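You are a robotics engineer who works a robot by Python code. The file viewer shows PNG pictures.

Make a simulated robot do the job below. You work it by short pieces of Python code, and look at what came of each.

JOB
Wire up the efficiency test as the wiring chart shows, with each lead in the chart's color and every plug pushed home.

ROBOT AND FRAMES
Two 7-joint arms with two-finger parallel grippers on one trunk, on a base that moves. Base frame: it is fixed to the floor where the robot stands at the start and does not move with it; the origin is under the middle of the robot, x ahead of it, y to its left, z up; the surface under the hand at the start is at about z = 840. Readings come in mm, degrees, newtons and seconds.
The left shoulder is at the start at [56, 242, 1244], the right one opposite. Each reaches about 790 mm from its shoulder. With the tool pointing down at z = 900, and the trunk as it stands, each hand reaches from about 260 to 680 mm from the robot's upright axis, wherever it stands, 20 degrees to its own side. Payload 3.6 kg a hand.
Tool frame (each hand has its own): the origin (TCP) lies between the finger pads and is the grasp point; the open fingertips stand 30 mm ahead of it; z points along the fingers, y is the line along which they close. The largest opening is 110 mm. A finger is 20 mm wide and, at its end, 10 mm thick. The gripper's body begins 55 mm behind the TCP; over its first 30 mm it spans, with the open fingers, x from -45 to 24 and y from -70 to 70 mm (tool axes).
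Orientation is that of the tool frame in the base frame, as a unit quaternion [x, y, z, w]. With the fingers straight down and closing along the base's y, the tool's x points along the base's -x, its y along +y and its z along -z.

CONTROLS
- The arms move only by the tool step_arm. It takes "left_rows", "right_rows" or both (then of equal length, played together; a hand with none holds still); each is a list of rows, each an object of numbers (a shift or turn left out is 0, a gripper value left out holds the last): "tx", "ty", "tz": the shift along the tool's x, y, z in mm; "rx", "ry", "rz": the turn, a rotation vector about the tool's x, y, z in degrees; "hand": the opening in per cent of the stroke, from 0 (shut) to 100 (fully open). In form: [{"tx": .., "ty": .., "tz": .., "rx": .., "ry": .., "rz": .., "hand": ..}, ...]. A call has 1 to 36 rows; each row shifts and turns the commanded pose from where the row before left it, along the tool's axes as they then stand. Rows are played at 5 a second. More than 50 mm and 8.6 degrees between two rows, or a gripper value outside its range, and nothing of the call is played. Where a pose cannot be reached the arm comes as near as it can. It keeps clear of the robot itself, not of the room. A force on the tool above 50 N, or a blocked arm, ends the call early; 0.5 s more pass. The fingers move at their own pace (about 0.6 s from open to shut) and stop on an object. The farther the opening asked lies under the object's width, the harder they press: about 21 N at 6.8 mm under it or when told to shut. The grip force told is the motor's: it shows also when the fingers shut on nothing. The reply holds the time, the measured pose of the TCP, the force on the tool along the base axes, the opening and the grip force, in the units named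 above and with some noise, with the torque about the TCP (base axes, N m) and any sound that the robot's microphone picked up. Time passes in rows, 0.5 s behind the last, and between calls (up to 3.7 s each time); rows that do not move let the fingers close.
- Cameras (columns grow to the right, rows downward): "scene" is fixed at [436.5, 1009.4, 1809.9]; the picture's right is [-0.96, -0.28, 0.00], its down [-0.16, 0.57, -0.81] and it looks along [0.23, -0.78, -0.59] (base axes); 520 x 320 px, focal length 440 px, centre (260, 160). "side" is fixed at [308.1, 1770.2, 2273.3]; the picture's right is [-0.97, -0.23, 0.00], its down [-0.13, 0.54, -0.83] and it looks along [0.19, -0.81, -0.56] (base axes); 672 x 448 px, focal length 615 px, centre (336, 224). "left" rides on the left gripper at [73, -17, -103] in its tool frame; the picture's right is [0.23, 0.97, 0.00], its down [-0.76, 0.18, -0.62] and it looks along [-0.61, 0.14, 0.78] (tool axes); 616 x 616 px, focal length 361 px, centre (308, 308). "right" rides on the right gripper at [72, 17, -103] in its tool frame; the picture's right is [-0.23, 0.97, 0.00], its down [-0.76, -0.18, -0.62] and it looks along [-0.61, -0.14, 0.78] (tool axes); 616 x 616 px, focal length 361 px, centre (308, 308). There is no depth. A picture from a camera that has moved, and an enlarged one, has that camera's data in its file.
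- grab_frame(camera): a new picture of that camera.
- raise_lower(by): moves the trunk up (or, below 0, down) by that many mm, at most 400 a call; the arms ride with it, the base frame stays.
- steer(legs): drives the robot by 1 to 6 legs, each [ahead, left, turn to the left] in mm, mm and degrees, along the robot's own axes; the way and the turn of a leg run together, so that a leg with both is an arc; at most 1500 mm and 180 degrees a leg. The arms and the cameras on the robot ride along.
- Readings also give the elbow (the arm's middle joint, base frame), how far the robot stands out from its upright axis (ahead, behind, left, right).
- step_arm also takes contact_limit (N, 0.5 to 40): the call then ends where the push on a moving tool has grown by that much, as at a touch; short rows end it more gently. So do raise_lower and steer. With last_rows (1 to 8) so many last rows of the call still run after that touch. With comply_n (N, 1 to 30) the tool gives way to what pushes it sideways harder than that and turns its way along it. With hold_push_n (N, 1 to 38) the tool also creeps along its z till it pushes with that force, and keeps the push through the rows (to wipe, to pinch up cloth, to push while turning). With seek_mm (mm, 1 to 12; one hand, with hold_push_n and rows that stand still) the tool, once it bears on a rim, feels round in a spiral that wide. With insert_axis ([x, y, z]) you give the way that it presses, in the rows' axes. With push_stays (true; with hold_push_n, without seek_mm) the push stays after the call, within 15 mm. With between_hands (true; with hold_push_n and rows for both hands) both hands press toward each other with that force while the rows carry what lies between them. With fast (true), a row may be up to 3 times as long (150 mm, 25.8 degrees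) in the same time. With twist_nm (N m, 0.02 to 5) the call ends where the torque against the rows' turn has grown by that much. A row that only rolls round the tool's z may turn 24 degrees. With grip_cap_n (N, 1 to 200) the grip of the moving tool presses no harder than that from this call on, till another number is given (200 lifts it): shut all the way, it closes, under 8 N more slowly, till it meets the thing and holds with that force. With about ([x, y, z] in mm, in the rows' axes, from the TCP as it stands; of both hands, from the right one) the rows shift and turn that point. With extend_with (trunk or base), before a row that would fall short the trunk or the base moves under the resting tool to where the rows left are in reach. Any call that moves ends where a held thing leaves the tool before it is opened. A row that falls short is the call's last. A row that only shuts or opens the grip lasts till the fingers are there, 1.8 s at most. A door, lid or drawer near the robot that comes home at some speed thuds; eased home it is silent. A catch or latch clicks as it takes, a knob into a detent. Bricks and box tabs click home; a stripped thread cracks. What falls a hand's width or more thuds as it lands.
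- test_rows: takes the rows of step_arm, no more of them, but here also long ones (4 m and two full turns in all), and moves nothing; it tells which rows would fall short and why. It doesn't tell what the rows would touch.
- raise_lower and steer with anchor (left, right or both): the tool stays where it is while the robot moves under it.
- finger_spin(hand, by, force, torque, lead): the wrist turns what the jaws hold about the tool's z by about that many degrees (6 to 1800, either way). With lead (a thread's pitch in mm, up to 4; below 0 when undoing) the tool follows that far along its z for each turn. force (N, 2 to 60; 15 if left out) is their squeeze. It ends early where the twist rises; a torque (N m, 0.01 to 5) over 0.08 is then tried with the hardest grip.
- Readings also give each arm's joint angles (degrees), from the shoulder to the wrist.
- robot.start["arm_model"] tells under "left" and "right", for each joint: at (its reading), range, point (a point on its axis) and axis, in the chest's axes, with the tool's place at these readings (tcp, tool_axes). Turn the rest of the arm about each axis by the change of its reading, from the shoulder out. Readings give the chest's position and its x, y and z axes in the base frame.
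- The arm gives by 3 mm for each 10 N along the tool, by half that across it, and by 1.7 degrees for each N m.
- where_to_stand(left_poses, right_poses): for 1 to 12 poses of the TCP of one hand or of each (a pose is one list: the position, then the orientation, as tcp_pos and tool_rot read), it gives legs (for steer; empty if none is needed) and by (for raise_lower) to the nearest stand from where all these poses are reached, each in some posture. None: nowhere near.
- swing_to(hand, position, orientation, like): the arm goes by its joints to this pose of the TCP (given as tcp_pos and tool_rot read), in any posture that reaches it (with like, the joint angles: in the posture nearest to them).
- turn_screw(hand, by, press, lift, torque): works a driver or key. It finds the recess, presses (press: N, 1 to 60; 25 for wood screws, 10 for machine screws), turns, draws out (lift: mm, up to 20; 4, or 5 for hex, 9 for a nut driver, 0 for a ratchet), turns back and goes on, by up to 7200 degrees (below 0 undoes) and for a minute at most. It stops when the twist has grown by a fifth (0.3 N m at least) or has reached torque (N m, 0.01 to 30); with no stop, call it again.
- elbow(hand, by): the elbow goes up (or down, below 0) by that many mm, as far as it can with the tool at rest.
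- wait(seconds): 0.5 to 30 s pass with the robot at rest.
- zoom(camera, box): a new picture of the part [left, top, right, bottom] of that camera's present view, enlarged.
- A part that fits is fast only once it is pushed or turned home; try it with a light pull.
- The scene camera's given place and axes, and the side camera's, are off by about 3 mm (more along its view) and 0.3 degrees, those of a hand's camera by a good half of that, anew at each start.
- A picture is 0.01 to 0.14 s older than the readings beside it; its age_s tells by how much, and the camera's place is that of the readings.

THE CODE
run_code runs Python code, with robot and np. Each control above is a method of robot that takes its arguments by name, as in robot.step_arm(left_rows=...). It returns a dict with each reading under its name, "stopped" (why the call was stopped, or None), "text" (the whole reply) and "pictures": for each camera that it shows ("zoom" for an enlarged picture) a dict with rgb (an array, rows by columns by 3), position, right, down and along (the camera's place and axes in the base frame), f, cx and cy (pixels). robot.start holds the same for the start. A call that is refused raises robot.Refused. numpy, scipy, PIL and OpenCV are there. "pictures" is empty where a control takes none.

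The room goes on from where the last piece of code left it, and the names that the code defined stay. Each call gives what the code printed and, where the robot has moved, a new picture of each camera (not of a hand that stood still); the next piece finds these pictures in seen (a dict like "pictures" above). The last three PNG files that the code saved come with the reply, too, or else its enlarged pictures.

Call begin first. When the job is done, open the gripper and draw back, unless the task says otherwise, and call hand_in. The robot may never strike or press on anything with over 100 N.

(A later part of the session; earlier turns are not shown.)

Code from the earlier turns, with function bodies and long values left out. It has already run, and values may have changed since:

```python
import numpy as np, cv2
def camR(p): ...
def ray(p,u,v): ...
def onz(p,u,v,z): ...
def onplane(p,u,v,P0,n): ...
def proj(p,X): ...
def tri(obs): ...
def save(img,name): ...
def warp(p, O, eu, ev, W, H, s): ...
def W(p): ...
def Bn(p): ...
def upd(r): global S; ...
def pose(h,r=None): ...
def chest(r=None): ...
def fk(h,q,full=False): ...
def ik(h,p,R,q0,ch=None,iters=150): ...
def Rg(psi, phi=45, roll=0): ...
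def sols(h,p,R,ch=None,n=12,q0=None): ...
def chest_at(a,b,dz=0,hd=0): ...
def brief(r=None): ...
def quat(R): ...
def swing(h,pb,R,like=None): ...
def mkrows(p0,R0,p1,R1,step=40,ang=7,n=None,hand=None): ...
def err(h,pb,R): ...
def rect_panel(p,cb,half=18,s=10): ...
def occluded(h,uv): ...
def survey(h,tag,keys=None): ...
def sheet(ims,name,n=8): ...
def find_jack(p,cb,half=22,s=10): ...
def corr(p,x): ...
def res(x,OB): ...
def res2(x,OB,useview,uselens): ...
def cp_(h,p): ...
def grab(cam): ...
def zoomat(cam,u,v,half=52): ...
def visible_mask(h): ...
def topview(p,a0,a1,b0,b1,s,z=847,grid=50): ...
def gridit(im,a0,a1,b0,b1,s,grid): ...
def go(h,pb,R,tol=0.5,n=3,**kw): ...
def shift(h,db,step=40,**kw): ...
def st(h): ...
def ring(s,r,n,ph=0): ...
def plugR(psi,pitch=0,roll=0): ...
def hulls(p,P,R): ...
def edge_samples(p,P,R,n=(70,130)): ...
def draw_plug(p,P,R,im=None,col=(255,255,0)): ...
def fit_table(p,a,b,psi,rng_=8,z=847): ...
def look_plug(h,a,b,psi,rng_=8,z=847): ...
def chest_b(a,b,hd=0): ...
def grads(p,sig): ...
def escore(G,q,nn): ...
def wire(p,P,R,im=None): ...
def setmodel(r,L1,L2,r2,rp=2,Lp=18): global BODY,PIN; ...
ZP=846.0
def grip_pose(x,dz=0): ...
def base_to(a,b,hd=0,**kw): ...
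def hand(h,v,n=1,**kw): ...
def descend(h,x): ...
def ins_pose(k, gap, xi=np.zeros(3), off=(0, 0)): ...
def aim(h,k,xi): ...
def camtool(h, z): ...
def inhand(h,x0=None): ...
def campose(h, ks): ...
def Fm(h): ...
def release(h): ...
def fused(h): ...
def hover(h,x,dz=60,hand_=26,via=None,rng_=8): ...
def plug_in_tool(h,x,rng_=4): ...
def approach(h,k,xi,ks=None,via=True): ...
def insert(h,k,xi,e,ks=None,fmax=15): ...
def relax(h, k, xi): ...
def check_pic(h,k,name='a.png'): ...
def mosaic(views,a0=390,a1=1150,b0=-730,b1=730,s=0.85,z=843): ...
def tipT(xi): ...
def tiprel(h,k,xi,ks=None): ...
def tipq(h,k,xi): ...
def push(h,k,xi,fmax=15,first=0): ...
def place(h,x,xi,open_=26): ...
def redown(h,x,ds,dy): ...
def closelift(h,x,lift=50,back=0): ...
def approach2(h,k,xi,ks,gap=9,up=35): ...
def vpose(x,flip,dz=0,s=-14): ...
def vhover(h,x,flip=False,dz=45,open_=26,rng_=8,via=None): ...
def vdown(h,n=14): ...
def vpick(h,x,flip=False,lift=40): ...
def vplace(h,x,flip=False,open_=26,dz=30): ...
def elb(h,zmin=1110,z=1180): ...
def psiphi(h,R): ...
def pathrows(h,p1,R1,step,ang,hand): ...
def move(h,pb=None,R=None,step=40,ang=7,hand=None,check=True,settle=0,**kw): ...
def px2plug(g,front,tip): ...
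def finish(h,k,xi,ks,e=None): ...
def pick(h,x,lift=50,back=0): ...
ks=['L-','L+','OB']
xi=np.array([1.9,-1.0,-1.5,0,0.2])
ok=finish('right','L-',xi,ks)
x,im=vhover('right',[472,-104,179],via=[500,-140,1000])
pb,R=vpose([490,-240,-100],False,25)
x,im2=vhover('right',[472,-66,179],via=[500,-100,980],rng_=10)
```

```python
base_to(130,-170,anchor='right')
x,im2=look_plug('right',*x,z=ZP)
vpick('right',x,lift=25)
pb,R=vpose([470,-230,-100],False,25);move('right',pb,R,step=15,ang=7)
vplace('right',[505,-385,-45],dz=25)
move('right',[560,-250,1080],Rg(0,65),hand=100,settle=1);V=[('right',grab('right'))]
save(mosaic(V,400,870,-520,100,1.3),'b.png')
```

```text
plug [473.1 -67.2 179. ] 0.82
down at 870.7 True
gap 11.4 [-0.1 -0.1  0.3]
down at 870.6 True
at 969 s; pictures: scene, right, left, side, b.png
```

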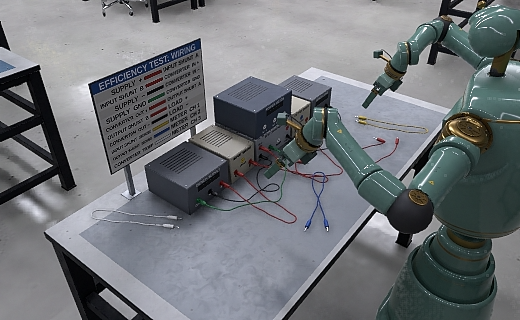

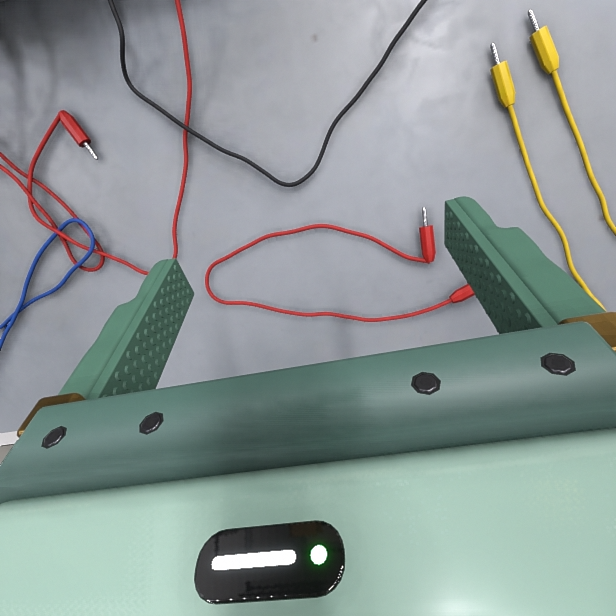

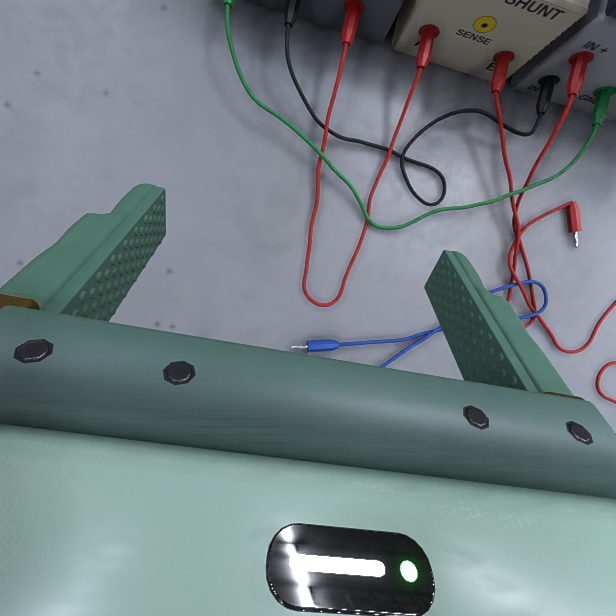

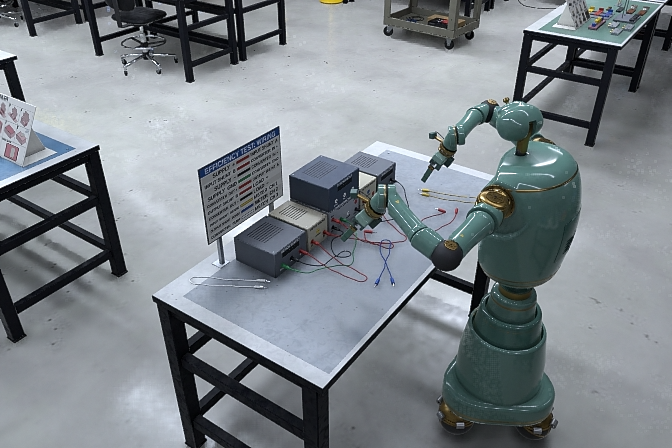

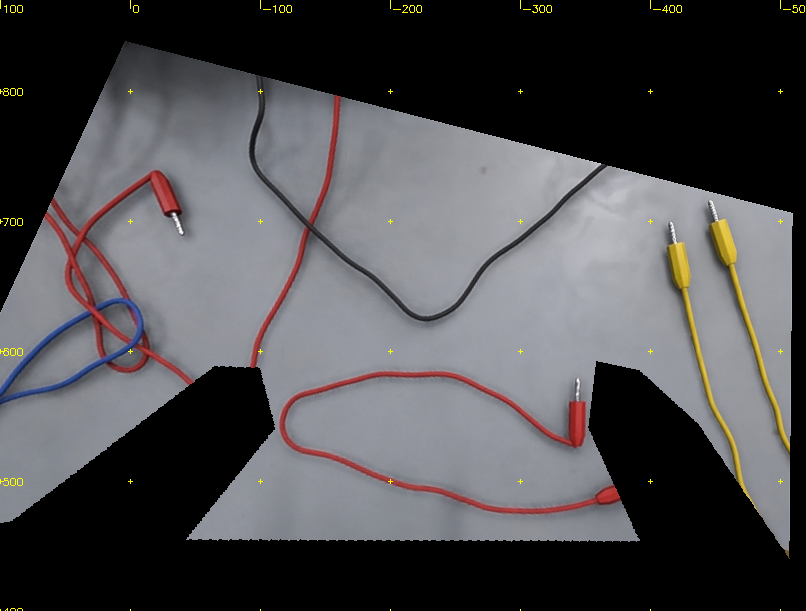

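```python
elb('left',1150,1200)
x,im=hover('right',[561,-344,0],hand_=22);elb('right',1080,1130)
xi,im=pick('right',x,lift=80)
base_to(165,-150,anchor='right')
ks=['OB','OS','L+']
move('right',[690,-270,970],Rg(0),step=20)
e,im2=approach2('right','OB',xi,ks,gap=14);save(np.hstack([im,im2]),'a.png')
```

```text
plug [ 560.7 -344.1    0.1] 0.79
elbow [ 414.3 -625.  1127.7] [  83.   48. -110.  143.   49. -109.  -41.]
plug [ 560.3 -345.5    0.3] 0.76
plug [ 561.4 -344.9   -0. ] 0.75
down [-0.4 -1.   0.7] 868.5 [0.3 0.9 1.9] True
inhand [-0.5 -1.5  0.   0.  -0.9] 0.28
gap 11.4 [-0.2  0.6  0. ]
above [-27.6   2.4  41.1]
inhand [ 0.2 -1.  -1.5  0.  -0.8] 0.26
tip [-13.7  -0.8   0.5] F [ 0.3 -0.3  0. ]
at 989 s; pictures: scene, right, side, a.png
```

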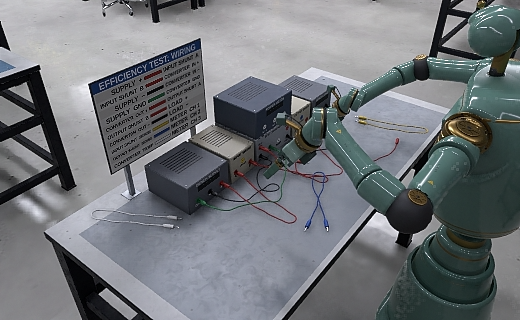

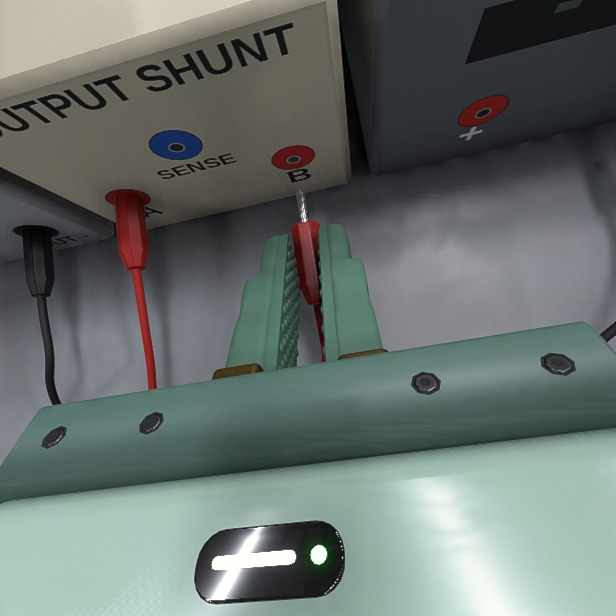

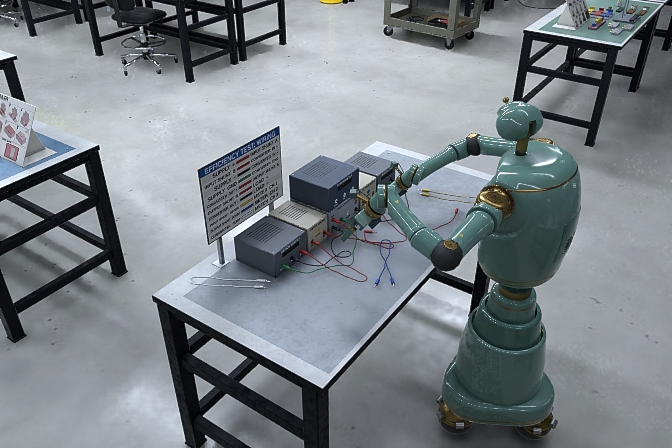

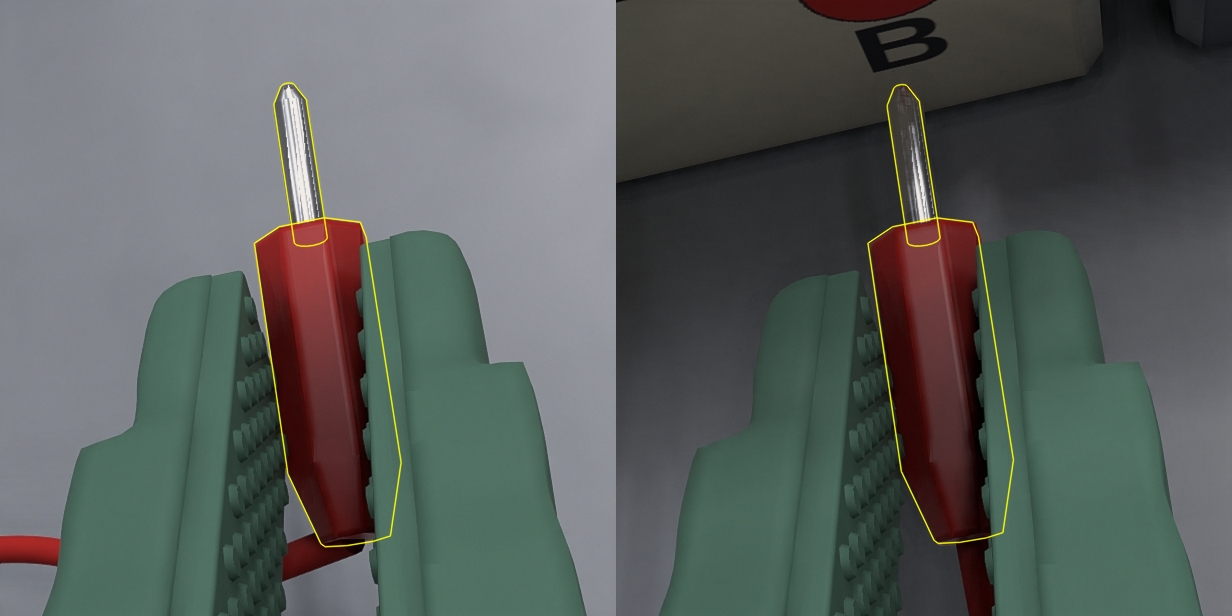

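```python
brief()
xi=np.array([0.2,-1.0,-1.6,0,-0.8])
ok=finish('right','OB',xi,ks)
if ok:
    move('right',[540,-330,1060],Rg(0,70),hand=100,settle=1);V=[('right',grab('right'))]
    save(mosaic(V,400,870,-560,50,1.3),'b.png')
```

```text
t 988.5 stopped: None | base [ 129.5 -165.1] -0.1 chest [ 179.1 -166.5 1197.6]
  left [ 578.7  292.7 1101.9] F [ 0.1 -0.4  0.8] gap 110.0 g 0.1 q [109, 95, -88, 120, 103, -84, -127]
  right [ 773.1 -251.3  902.6] F [ 0.9 -0.3 -0.1] gap 11.3 g 21.3 q [85, 19, -100, 81, 52, -72, -77]
tip [-5.4 -0.2 -1. ]
tip [-5.  -0.2 -0.8]
tip [-5.3 -0.2 -0.4]
-0.5/-0,0,-0 | 1.9/-0,-0,-0 | 3.3/-2,-0,-2 | 4.2/-2,0,-2 | 4.7/-3,1,-2 | 8.4/-3,1,-2 | 9.5/-3,-1,-0 | 11.5/-4,-0,-0 | 11.3/-5,1,-1 | 11.6/-7,0,-3 | 13.3/-11,-0,-1 | 15.7/-8,0,0 snap| 17.2/-10,-1,-1 | 17.1/-13,-1,0 | 18.3/-18,-1,-1 | 
snap True depth 18.3
camera depth [18.3 -0.1  0.7]
pull [4.4 1.7 0. ] [17.3 -0.3  0.8]
rest [ 1.9  1.8 -0.4] [17.3 -0.2  0.8]
at 1023 s; pictures: scene, right, side, a.png, b.png
```

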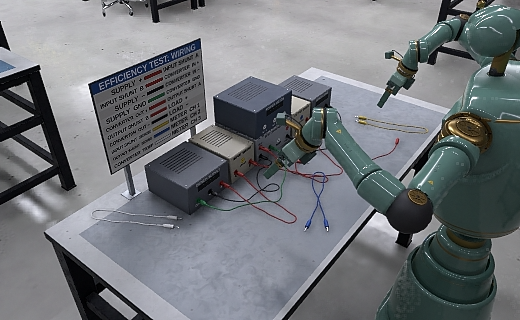

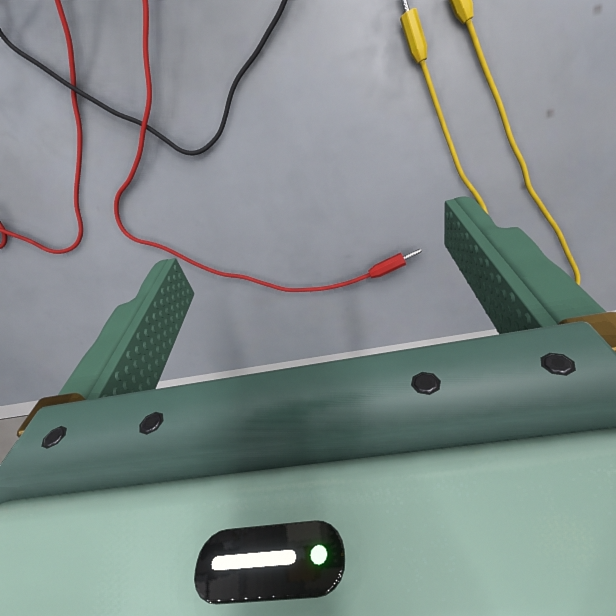

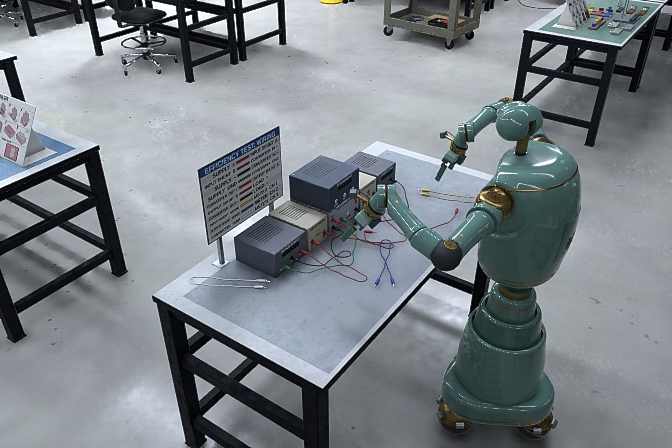

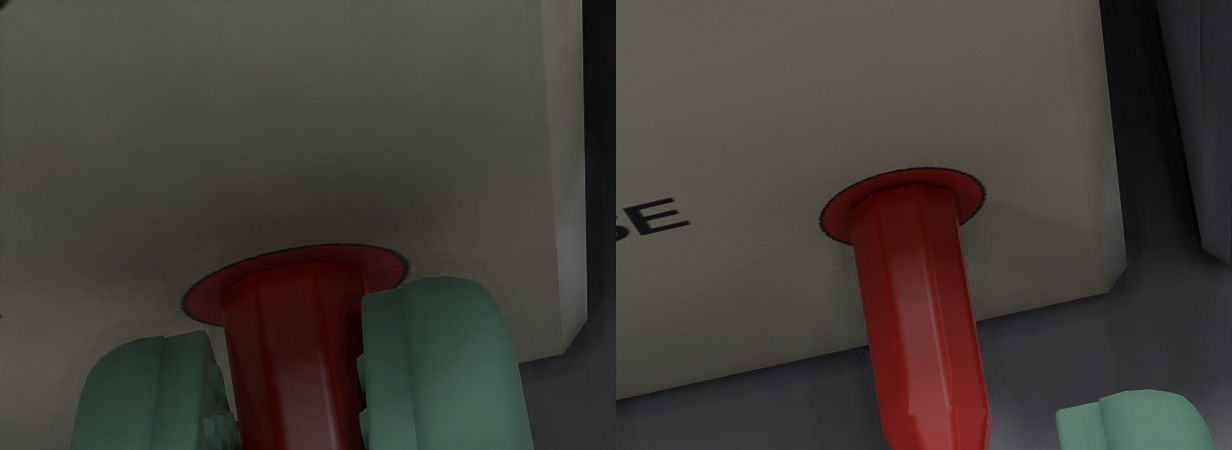

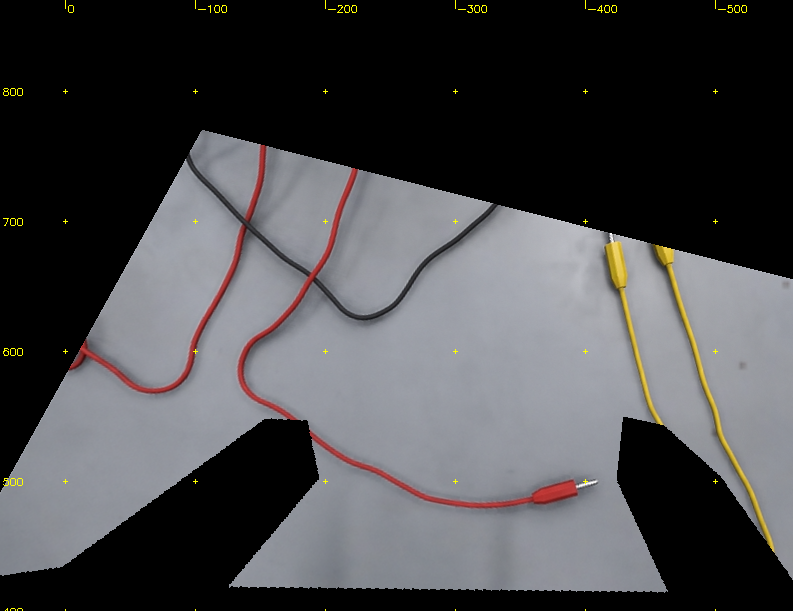

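```python
_base_to=base_to
def base_to(a,b,hd=0,**kw):
    r=_base_to(a,b,hd,**kw)
    print('base',Bn([*r['robot x, y, heading'][:2],0])[:2],r['stopped']);return r
x,im=hover('right',[496,-393,-76],via=[520,-360,1000]);elb('right',1080,1130)
xi,im=pick('right',x,lift=80)
move('right',[600,-380,990],Rg(-30),step=20,ang=6)
move('right',[700,-345,970],Rg(0),step=20,ang=6);elb('right',1080,1130)
ks=['L+','OS']
e,im2=approach2('right','L+',xi,ks,gap=14);save(np.hstack([im,im2]),'a.png')
```

```text
plug [ 494.9 -391.5  -76. ] 0.81
elbow [ 499.9 -422.  1270.5] [ 115.    7. -135.  122.  122. -109.   40.]
plug [ 494.9 -391.5  -73.5] 0.72
plug [ 494.5 -392.   -75.7] 0.78
down [-0.5 -1.6  0.4] 868.1 [-1.  -1.3  1.7] True
inhand [-0.7 -0.5  0.   0.   0.9] 0.18
gap 11.2 [-0.5 -0.6  0. ]
above [-26.9   1.7  42.4]
inhand [-0.1 -1.1 -1.5  0.  -1. ] 0.25
tip [-12.5   0.5  -0.7] F [ 0.3  0.2 -0.1]
at 1045 s; pictures: scene, right, side, a.png
```

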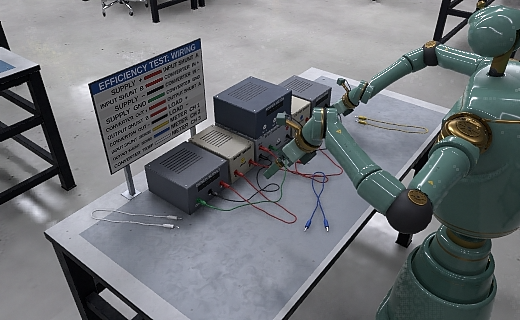

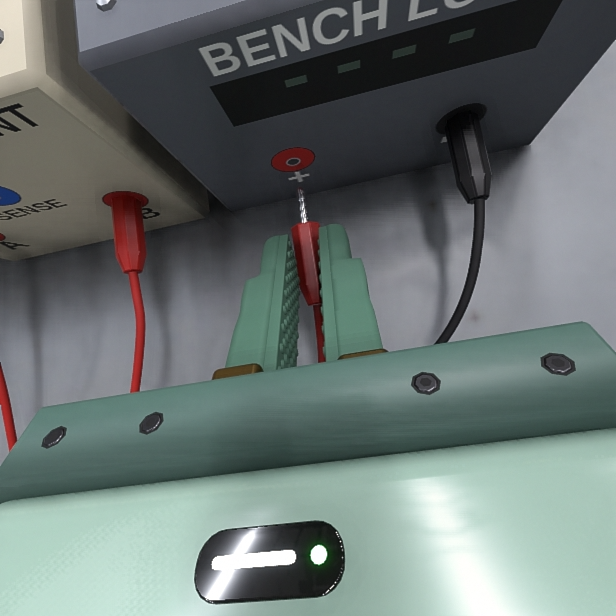

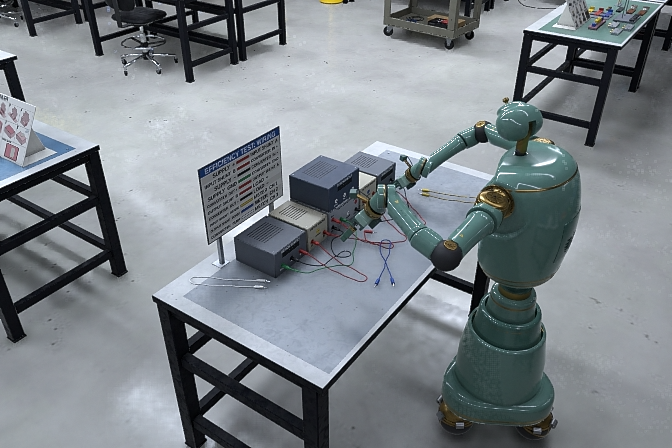

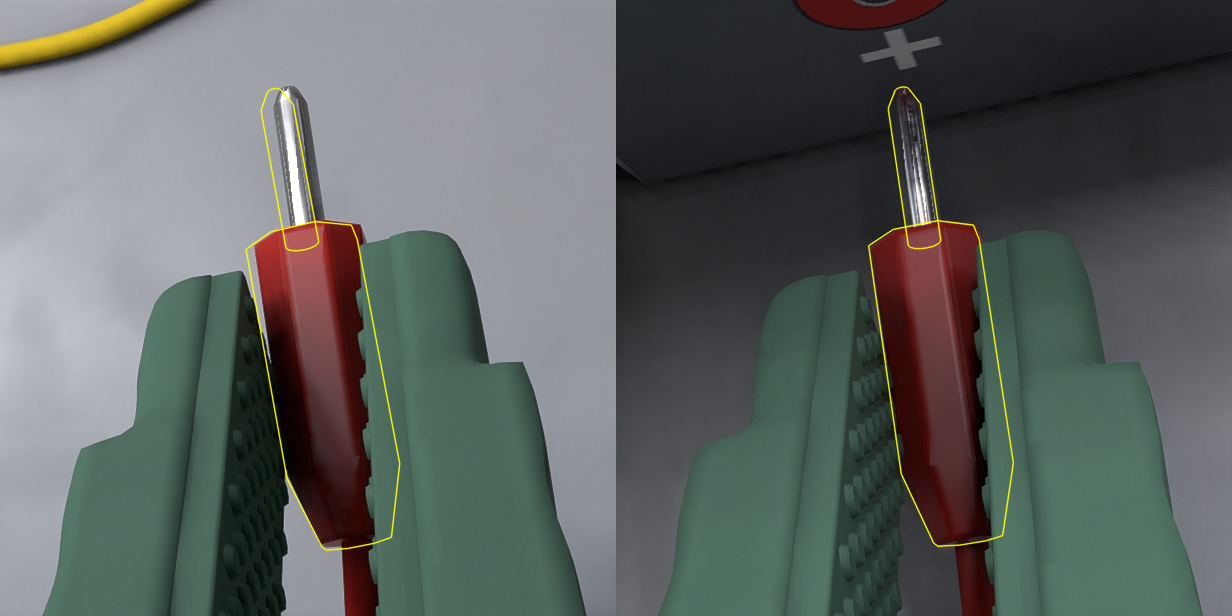

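```python
xi=np.array([-0.1,-1.15,-1.5,0,-1.0])
ok=finish('right','L+',xi,ks)
if ok:
    move('right',[640,-150,1050],Rg(0,60),hand=100)
    base_to(170,-10)
    move('right',[660,-40,1030],Rg(0,60),settle=1)
    save(topview(grab('right'),520,850,-300,150,2,846),'b.png')
```

```text
tip [-3.9  0.2 -1.4]
tip [-4.4  0.3 -0.6]
tip [-3.9  0.3 -0.1]
-1.9/0,0,-0 | 0.3/-0,-0,-0 | 2.0/-1,-2,-0 | 3.6/-2,-2,0 | 5.3/-3,-2,-1 | 7.2/-3,-1,1 | 8.2/-3,-1,1 | 9.9/-3,-2,1 | 10.9/-5,-4,1 | 10.4/-6,-3,2 | 12.9/-10,-3,1 | 12.7/-10,-3,-0 | 16.9/-9,-3,-0 snap| 17.6/-10,-2,-0 | 17.2/-16,-4,2 | 
snap True depth 17.2
camera depth [17.2 -0.1  1.6]
pull [ 2.5 -0.  -1. ] [17.7 -0.6  1.1]
rest [-1.2  0.3 -3. ] [17.7 -0.5  1.2]
base [169.8 -16.6] None
at 1081 s; pictures: scene, right, left, side, a.png, b.png
```

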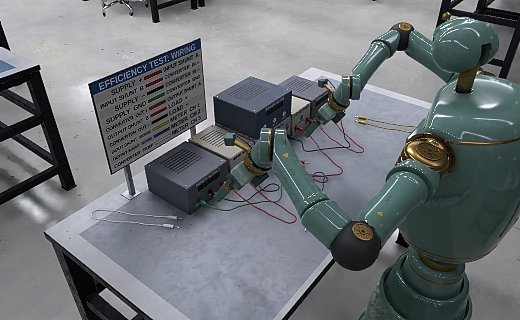

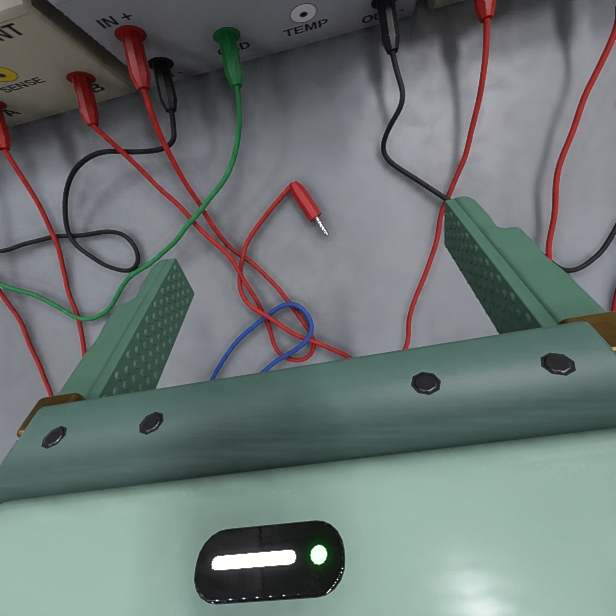

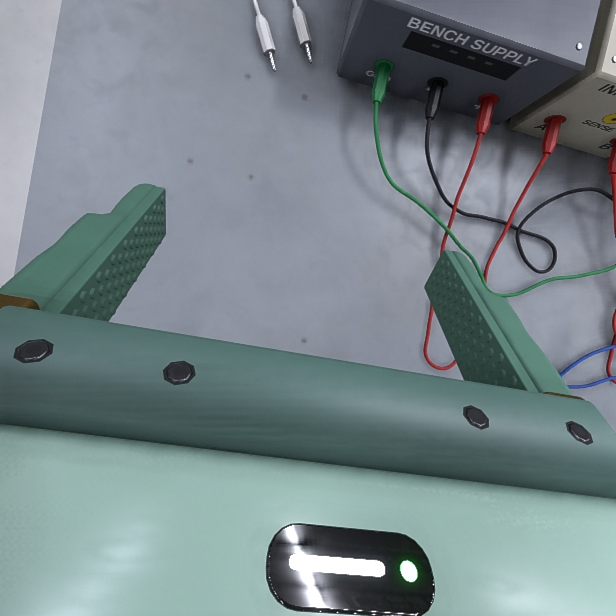

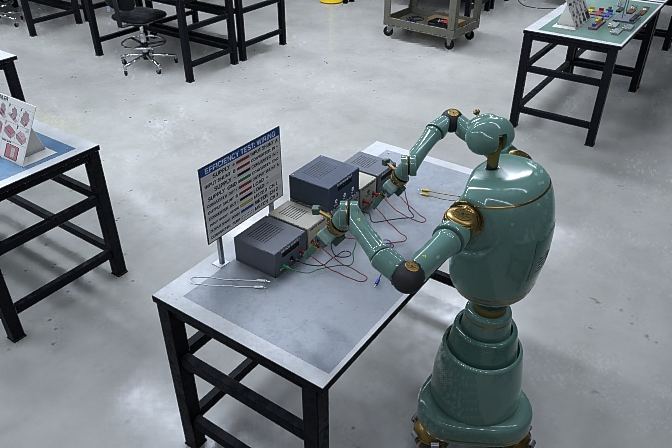

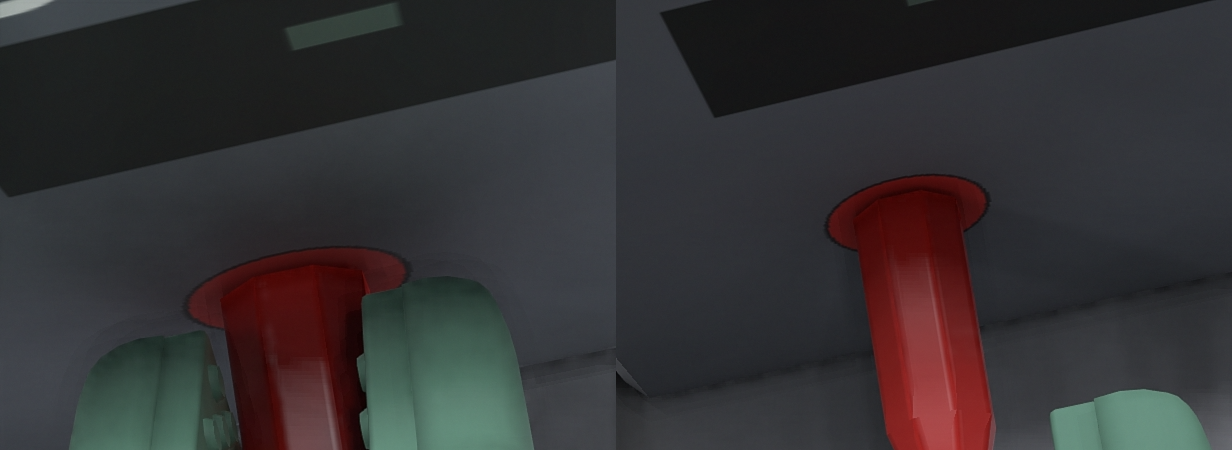

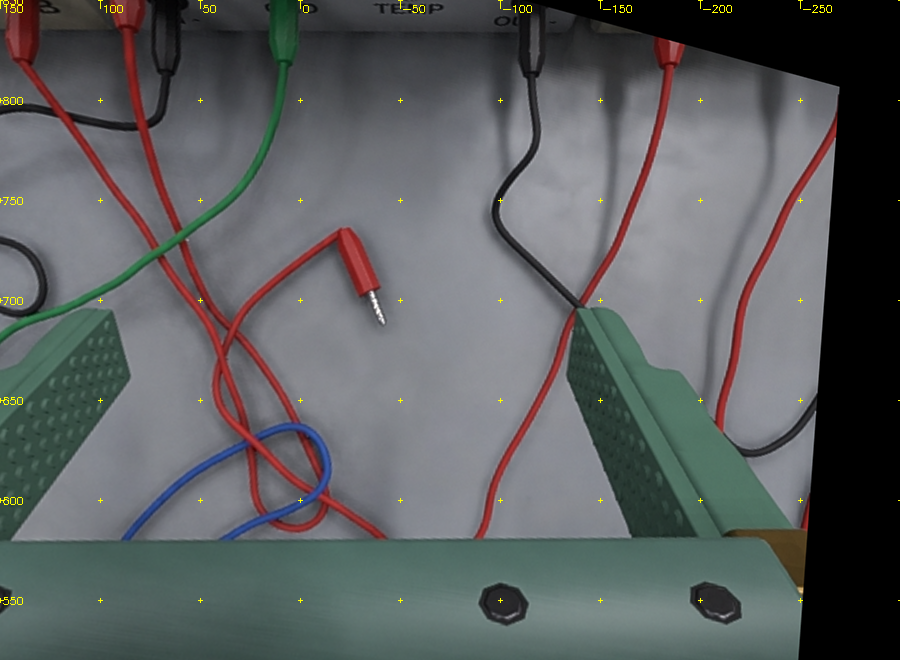

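```python
_vpose=vpose
def vpose(x,flip,dz=0,s=None): return _vpose(x,flip,dz,VS if s is None else s)
VS=-10
x,im=vhover('right',[705,-35,-158],open_=21,via=[680,-50,1000]);save(im,'a.png')
vpick('right',x,lift=22)
vplace('right',[705,-62,-25],dz=22,open_=22);VS=-14
g=grab('right')
```

```text
plug [ 706.   -33.1 -157.8] 0.77
elbow [ 548.7 -237.4 1217.2] [ 106.    0. -123.   66.  133.  -76.   57.]
down at 870.8 True
gap 11.1 [-0.5  0.2 -0.1]
down at 871.4 True
at 1104 s; pictures: scene, right, side, a.png
```

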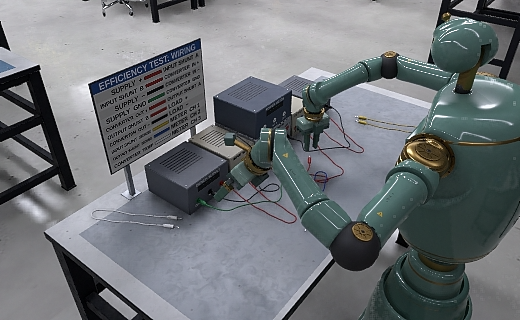

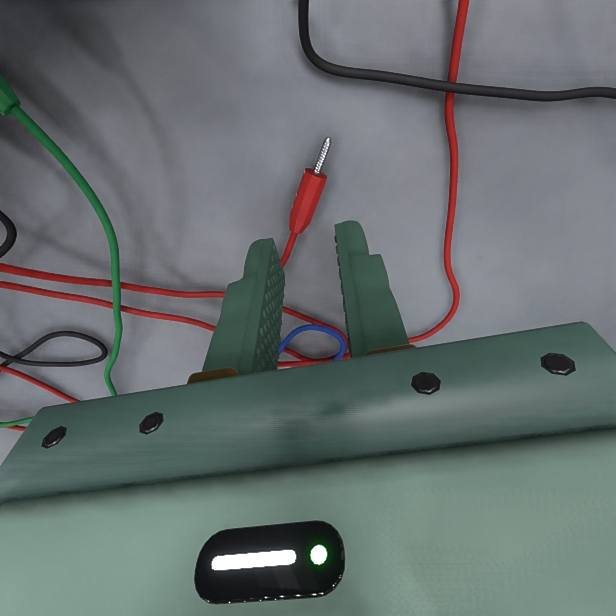

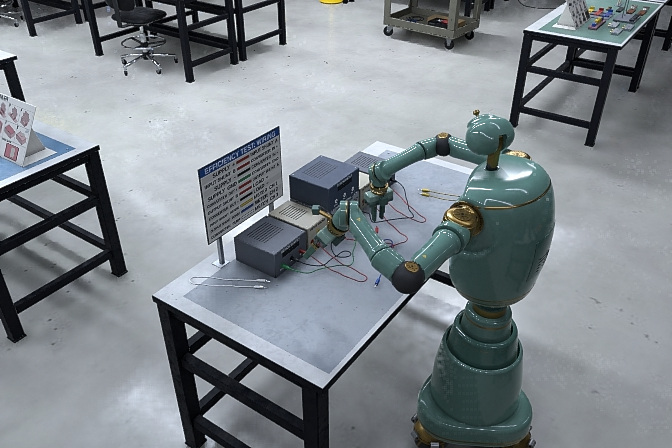

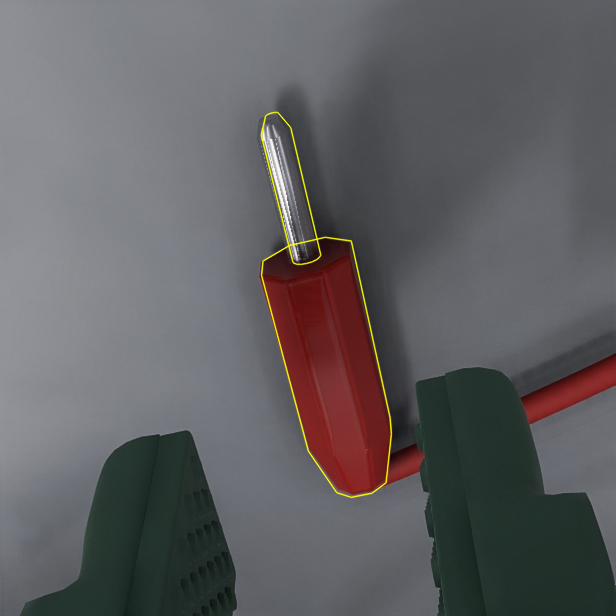

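```python
x=px2plug(g,(316,174),(328,139));print(x)
move('right',[670,-50,990],Rg(-40,70))
x,im=hover('right',x,hand_=24);elb('right',1080,1130)
xi,im=pick('right',x,lift=50)
ks=['OUT+','CT','OS']
move('right',[720,-90,950],Rg(-10),step=12,ang=5,contact_limit=4);print(Fm('right'))
e,im2=approach2('right','OUT+',xi,ks,gap=16,up=20);save(np.hstack([im,im2]),'a.png')
```

```text
[704.  -70.  -56.8]
plug [704.  -68.3 -56.6] 0.75
elbow [ 541.3 -164.5 1213.2] [ 106.  -13. -125.   75.  117. -113.    1.]
plug [704.4 -69.4 -58.3] 0.84
plug [703.2 -67.9 -58.3] 0.83
down [-0.   0.4  0.5] 869.0 [-0.6  0.4  1.5] True
inhand [ 1.  -0.9  0.   0.   0.4] 0.33
gap 11.0 [ 0.7 -0.1 -0.6]
[0.8 0.4 0.2]
above [-26.5   1.3  27.3]
inhand [ 1.8 -0.8 -1.5  0.  -0.2] 0.35
tip [-18.3  -0.1  -2.3] F [ 0.   0.1 -0. ]
at 1123 s; pictures: scene, right, side, a.png
```

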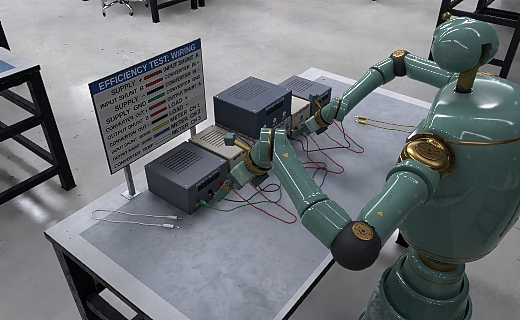

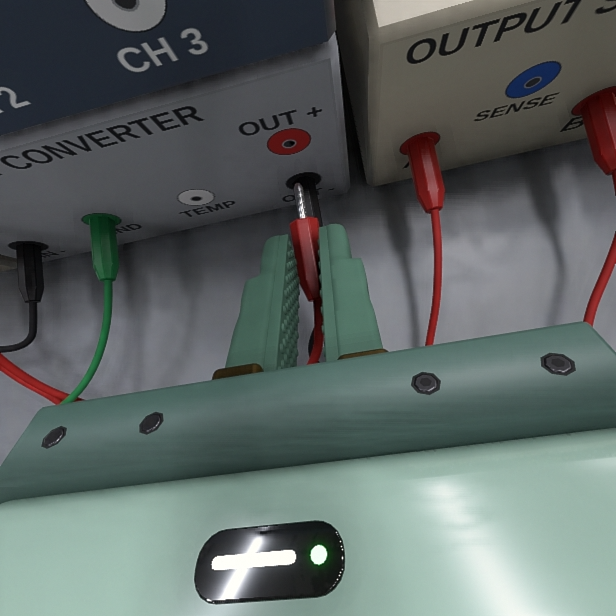

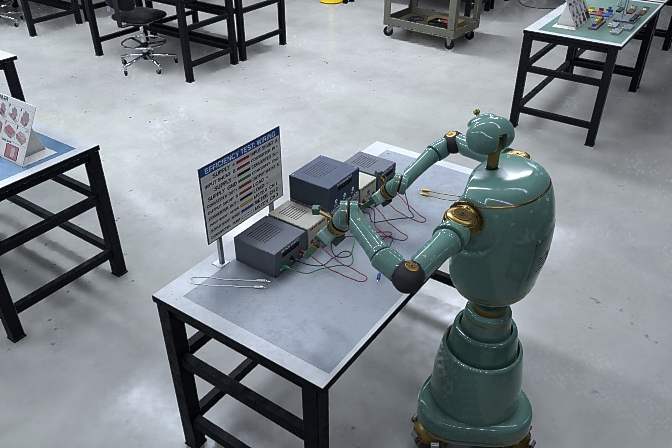

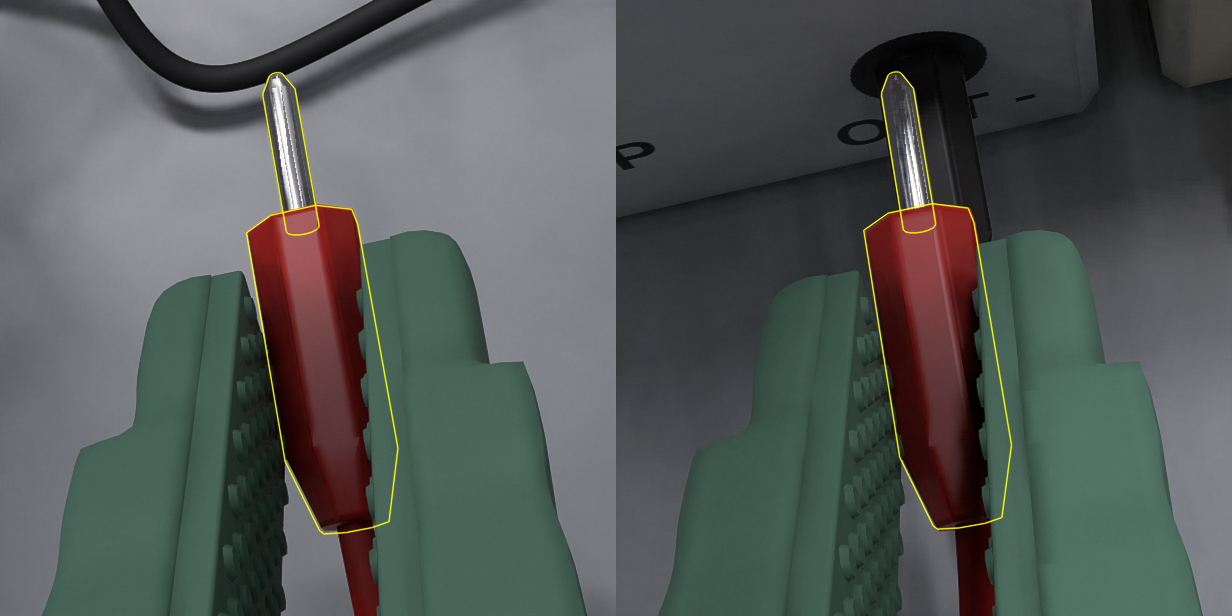

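```python
xi=np.array([1.7,-0.8,-1.5,0,-0.2])
ok=finish('right','OUT+',xi,ks)
if ok:
    move('right',[600,-120,1080],Rg(0,60),hand=100,settle=1);V=[('right',grab('right'))]
    move('left',[580,200,1080],Rg(0,68),hand=100,settle=1);V.append(('left',grab('left')))
    save(mosaic(V,400,870,-450,450,1.3),'b.png')
```

```text
tip [-5.  -0.4 -0.4]
tip [-4.7 -0.4 -0.2]
tip [-4.3 -0.3  0.3]
0.4/-0,-0,-0 | 0.8/-1,-0,1 | 0.4/-2,-1,1 | 3.0/-2,-1,3 | 3.6/-2,0,1 | 5.1/-4,1,1 | 8.6/-3,1,1 | 10.2/-2,-0,1 | 10.6/-4,-1,1 | 10.3/-6,-1,3 | 13.0/-9,-0,2 | 14.3/-8,-1,1 | 15.9/-8,-1,-0 snap| 17.5/-10,-1,1 | 16.9/-13,-2,-0 | 17.3/-17,-2,2 | 
snap True depth 17.3
camera depth [18.   0.1  0.4]
pull [ 2.8  2.6 -1.2] [17.3 -0.3 -0.2]
rest [-0.3  2.7  0.9] [17.3 -0.5 -0.2]
at 1161 s; pictures: scene, right, left, side, a.png, b.png
```

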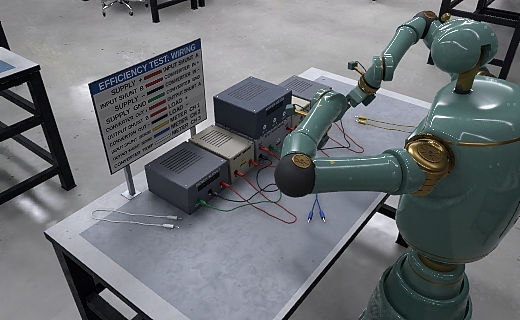

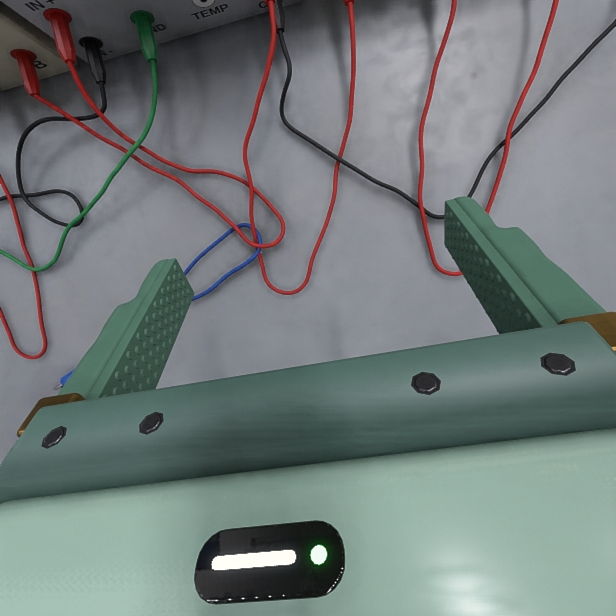

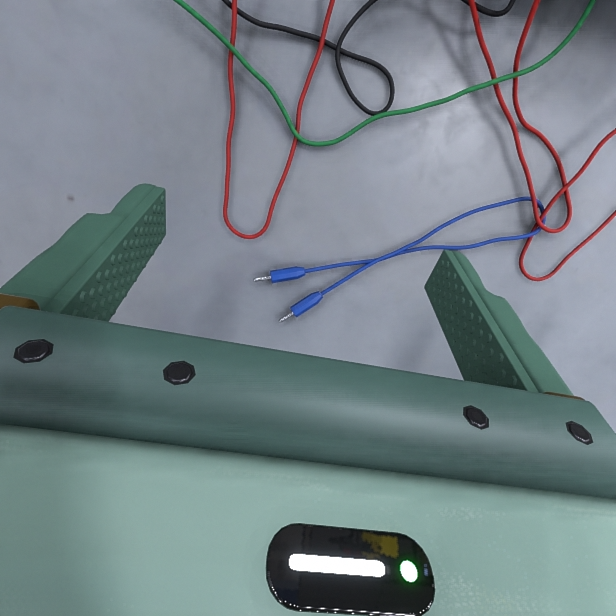

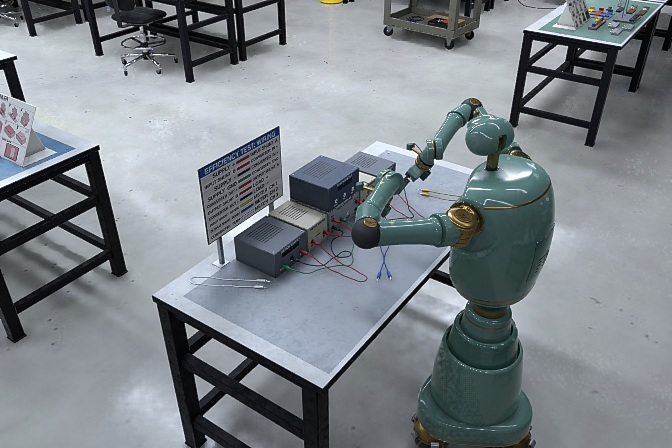

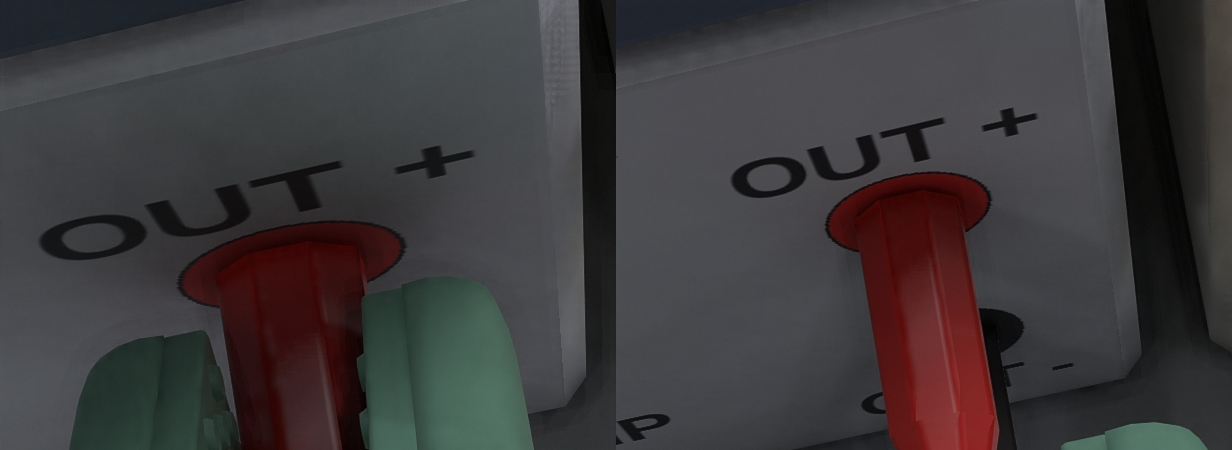

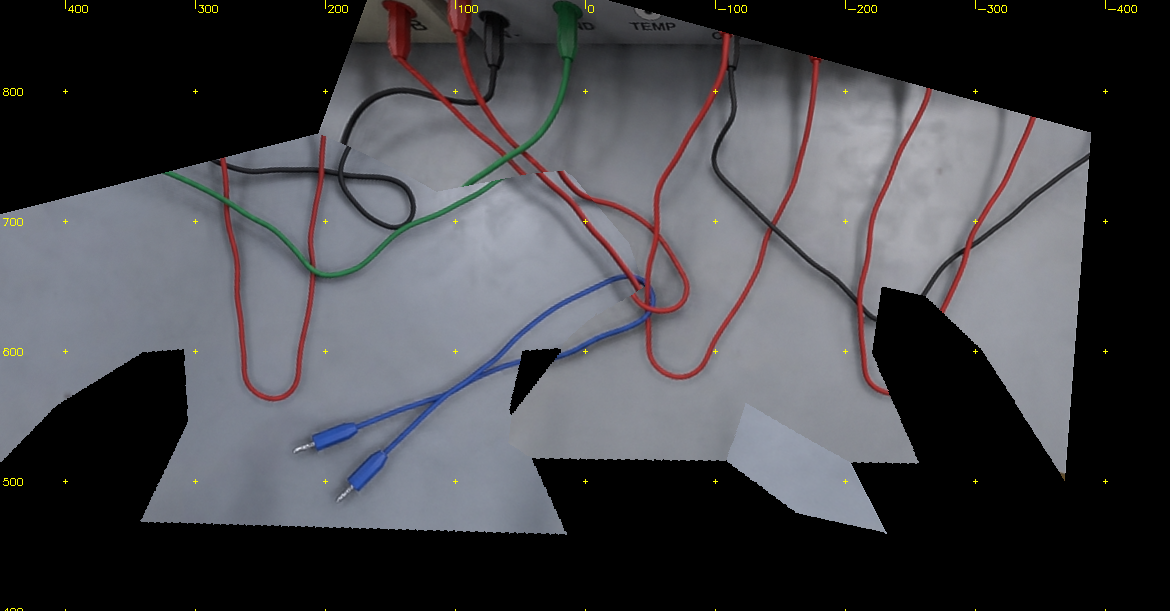

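```python
move('right',[620,-260,1120],Rg(0,55));move('left',[620,250,1120],Rg(0,55))
base_to(185,320);brief()
move('left',[740,540,1050],Rg(0,45),settle=2);g1=grab('left')
W1,im1=look_plug('left',846,494,-155,rng_=10,z=ZP);W2,im2=look_plug('left',863,460,-155,rng_=10,z=ZP)
save(cv2.resize(np.hstack([im1,im2]),None,fx=.6,fy=.6,interpolation=cv2.INTER_AREA),'a.png')
gs=zoomat('side',262,250,56);save(gs['rgb'],'b.png')
```

```text
base [185.7 327.1] None
t 1165.8 stopped: None | base [185.7 327.1] -0.2 chest [ 234.3  326.9 1191.7]
  left [ 633.2  598.2 1121.7] F [ 0.3 -0.2  0.3] gap 110.0 g 0.0 q [112, 69, -86, 135, 106, -103, -81]
  right [ 633.7   85.5 1120.7] F [ 0.4 -0.2 -0.4] gap 110.0 g 0.1 q [127, 62, -102, 135, 104, -95, -77]
plug [ 841.   493.1 -152.1] 0.49
plug [ 859.1  459.9 -152. ] 0.57
at 1167 s; pictures: scene, right, left, side, a.png, b.png
```

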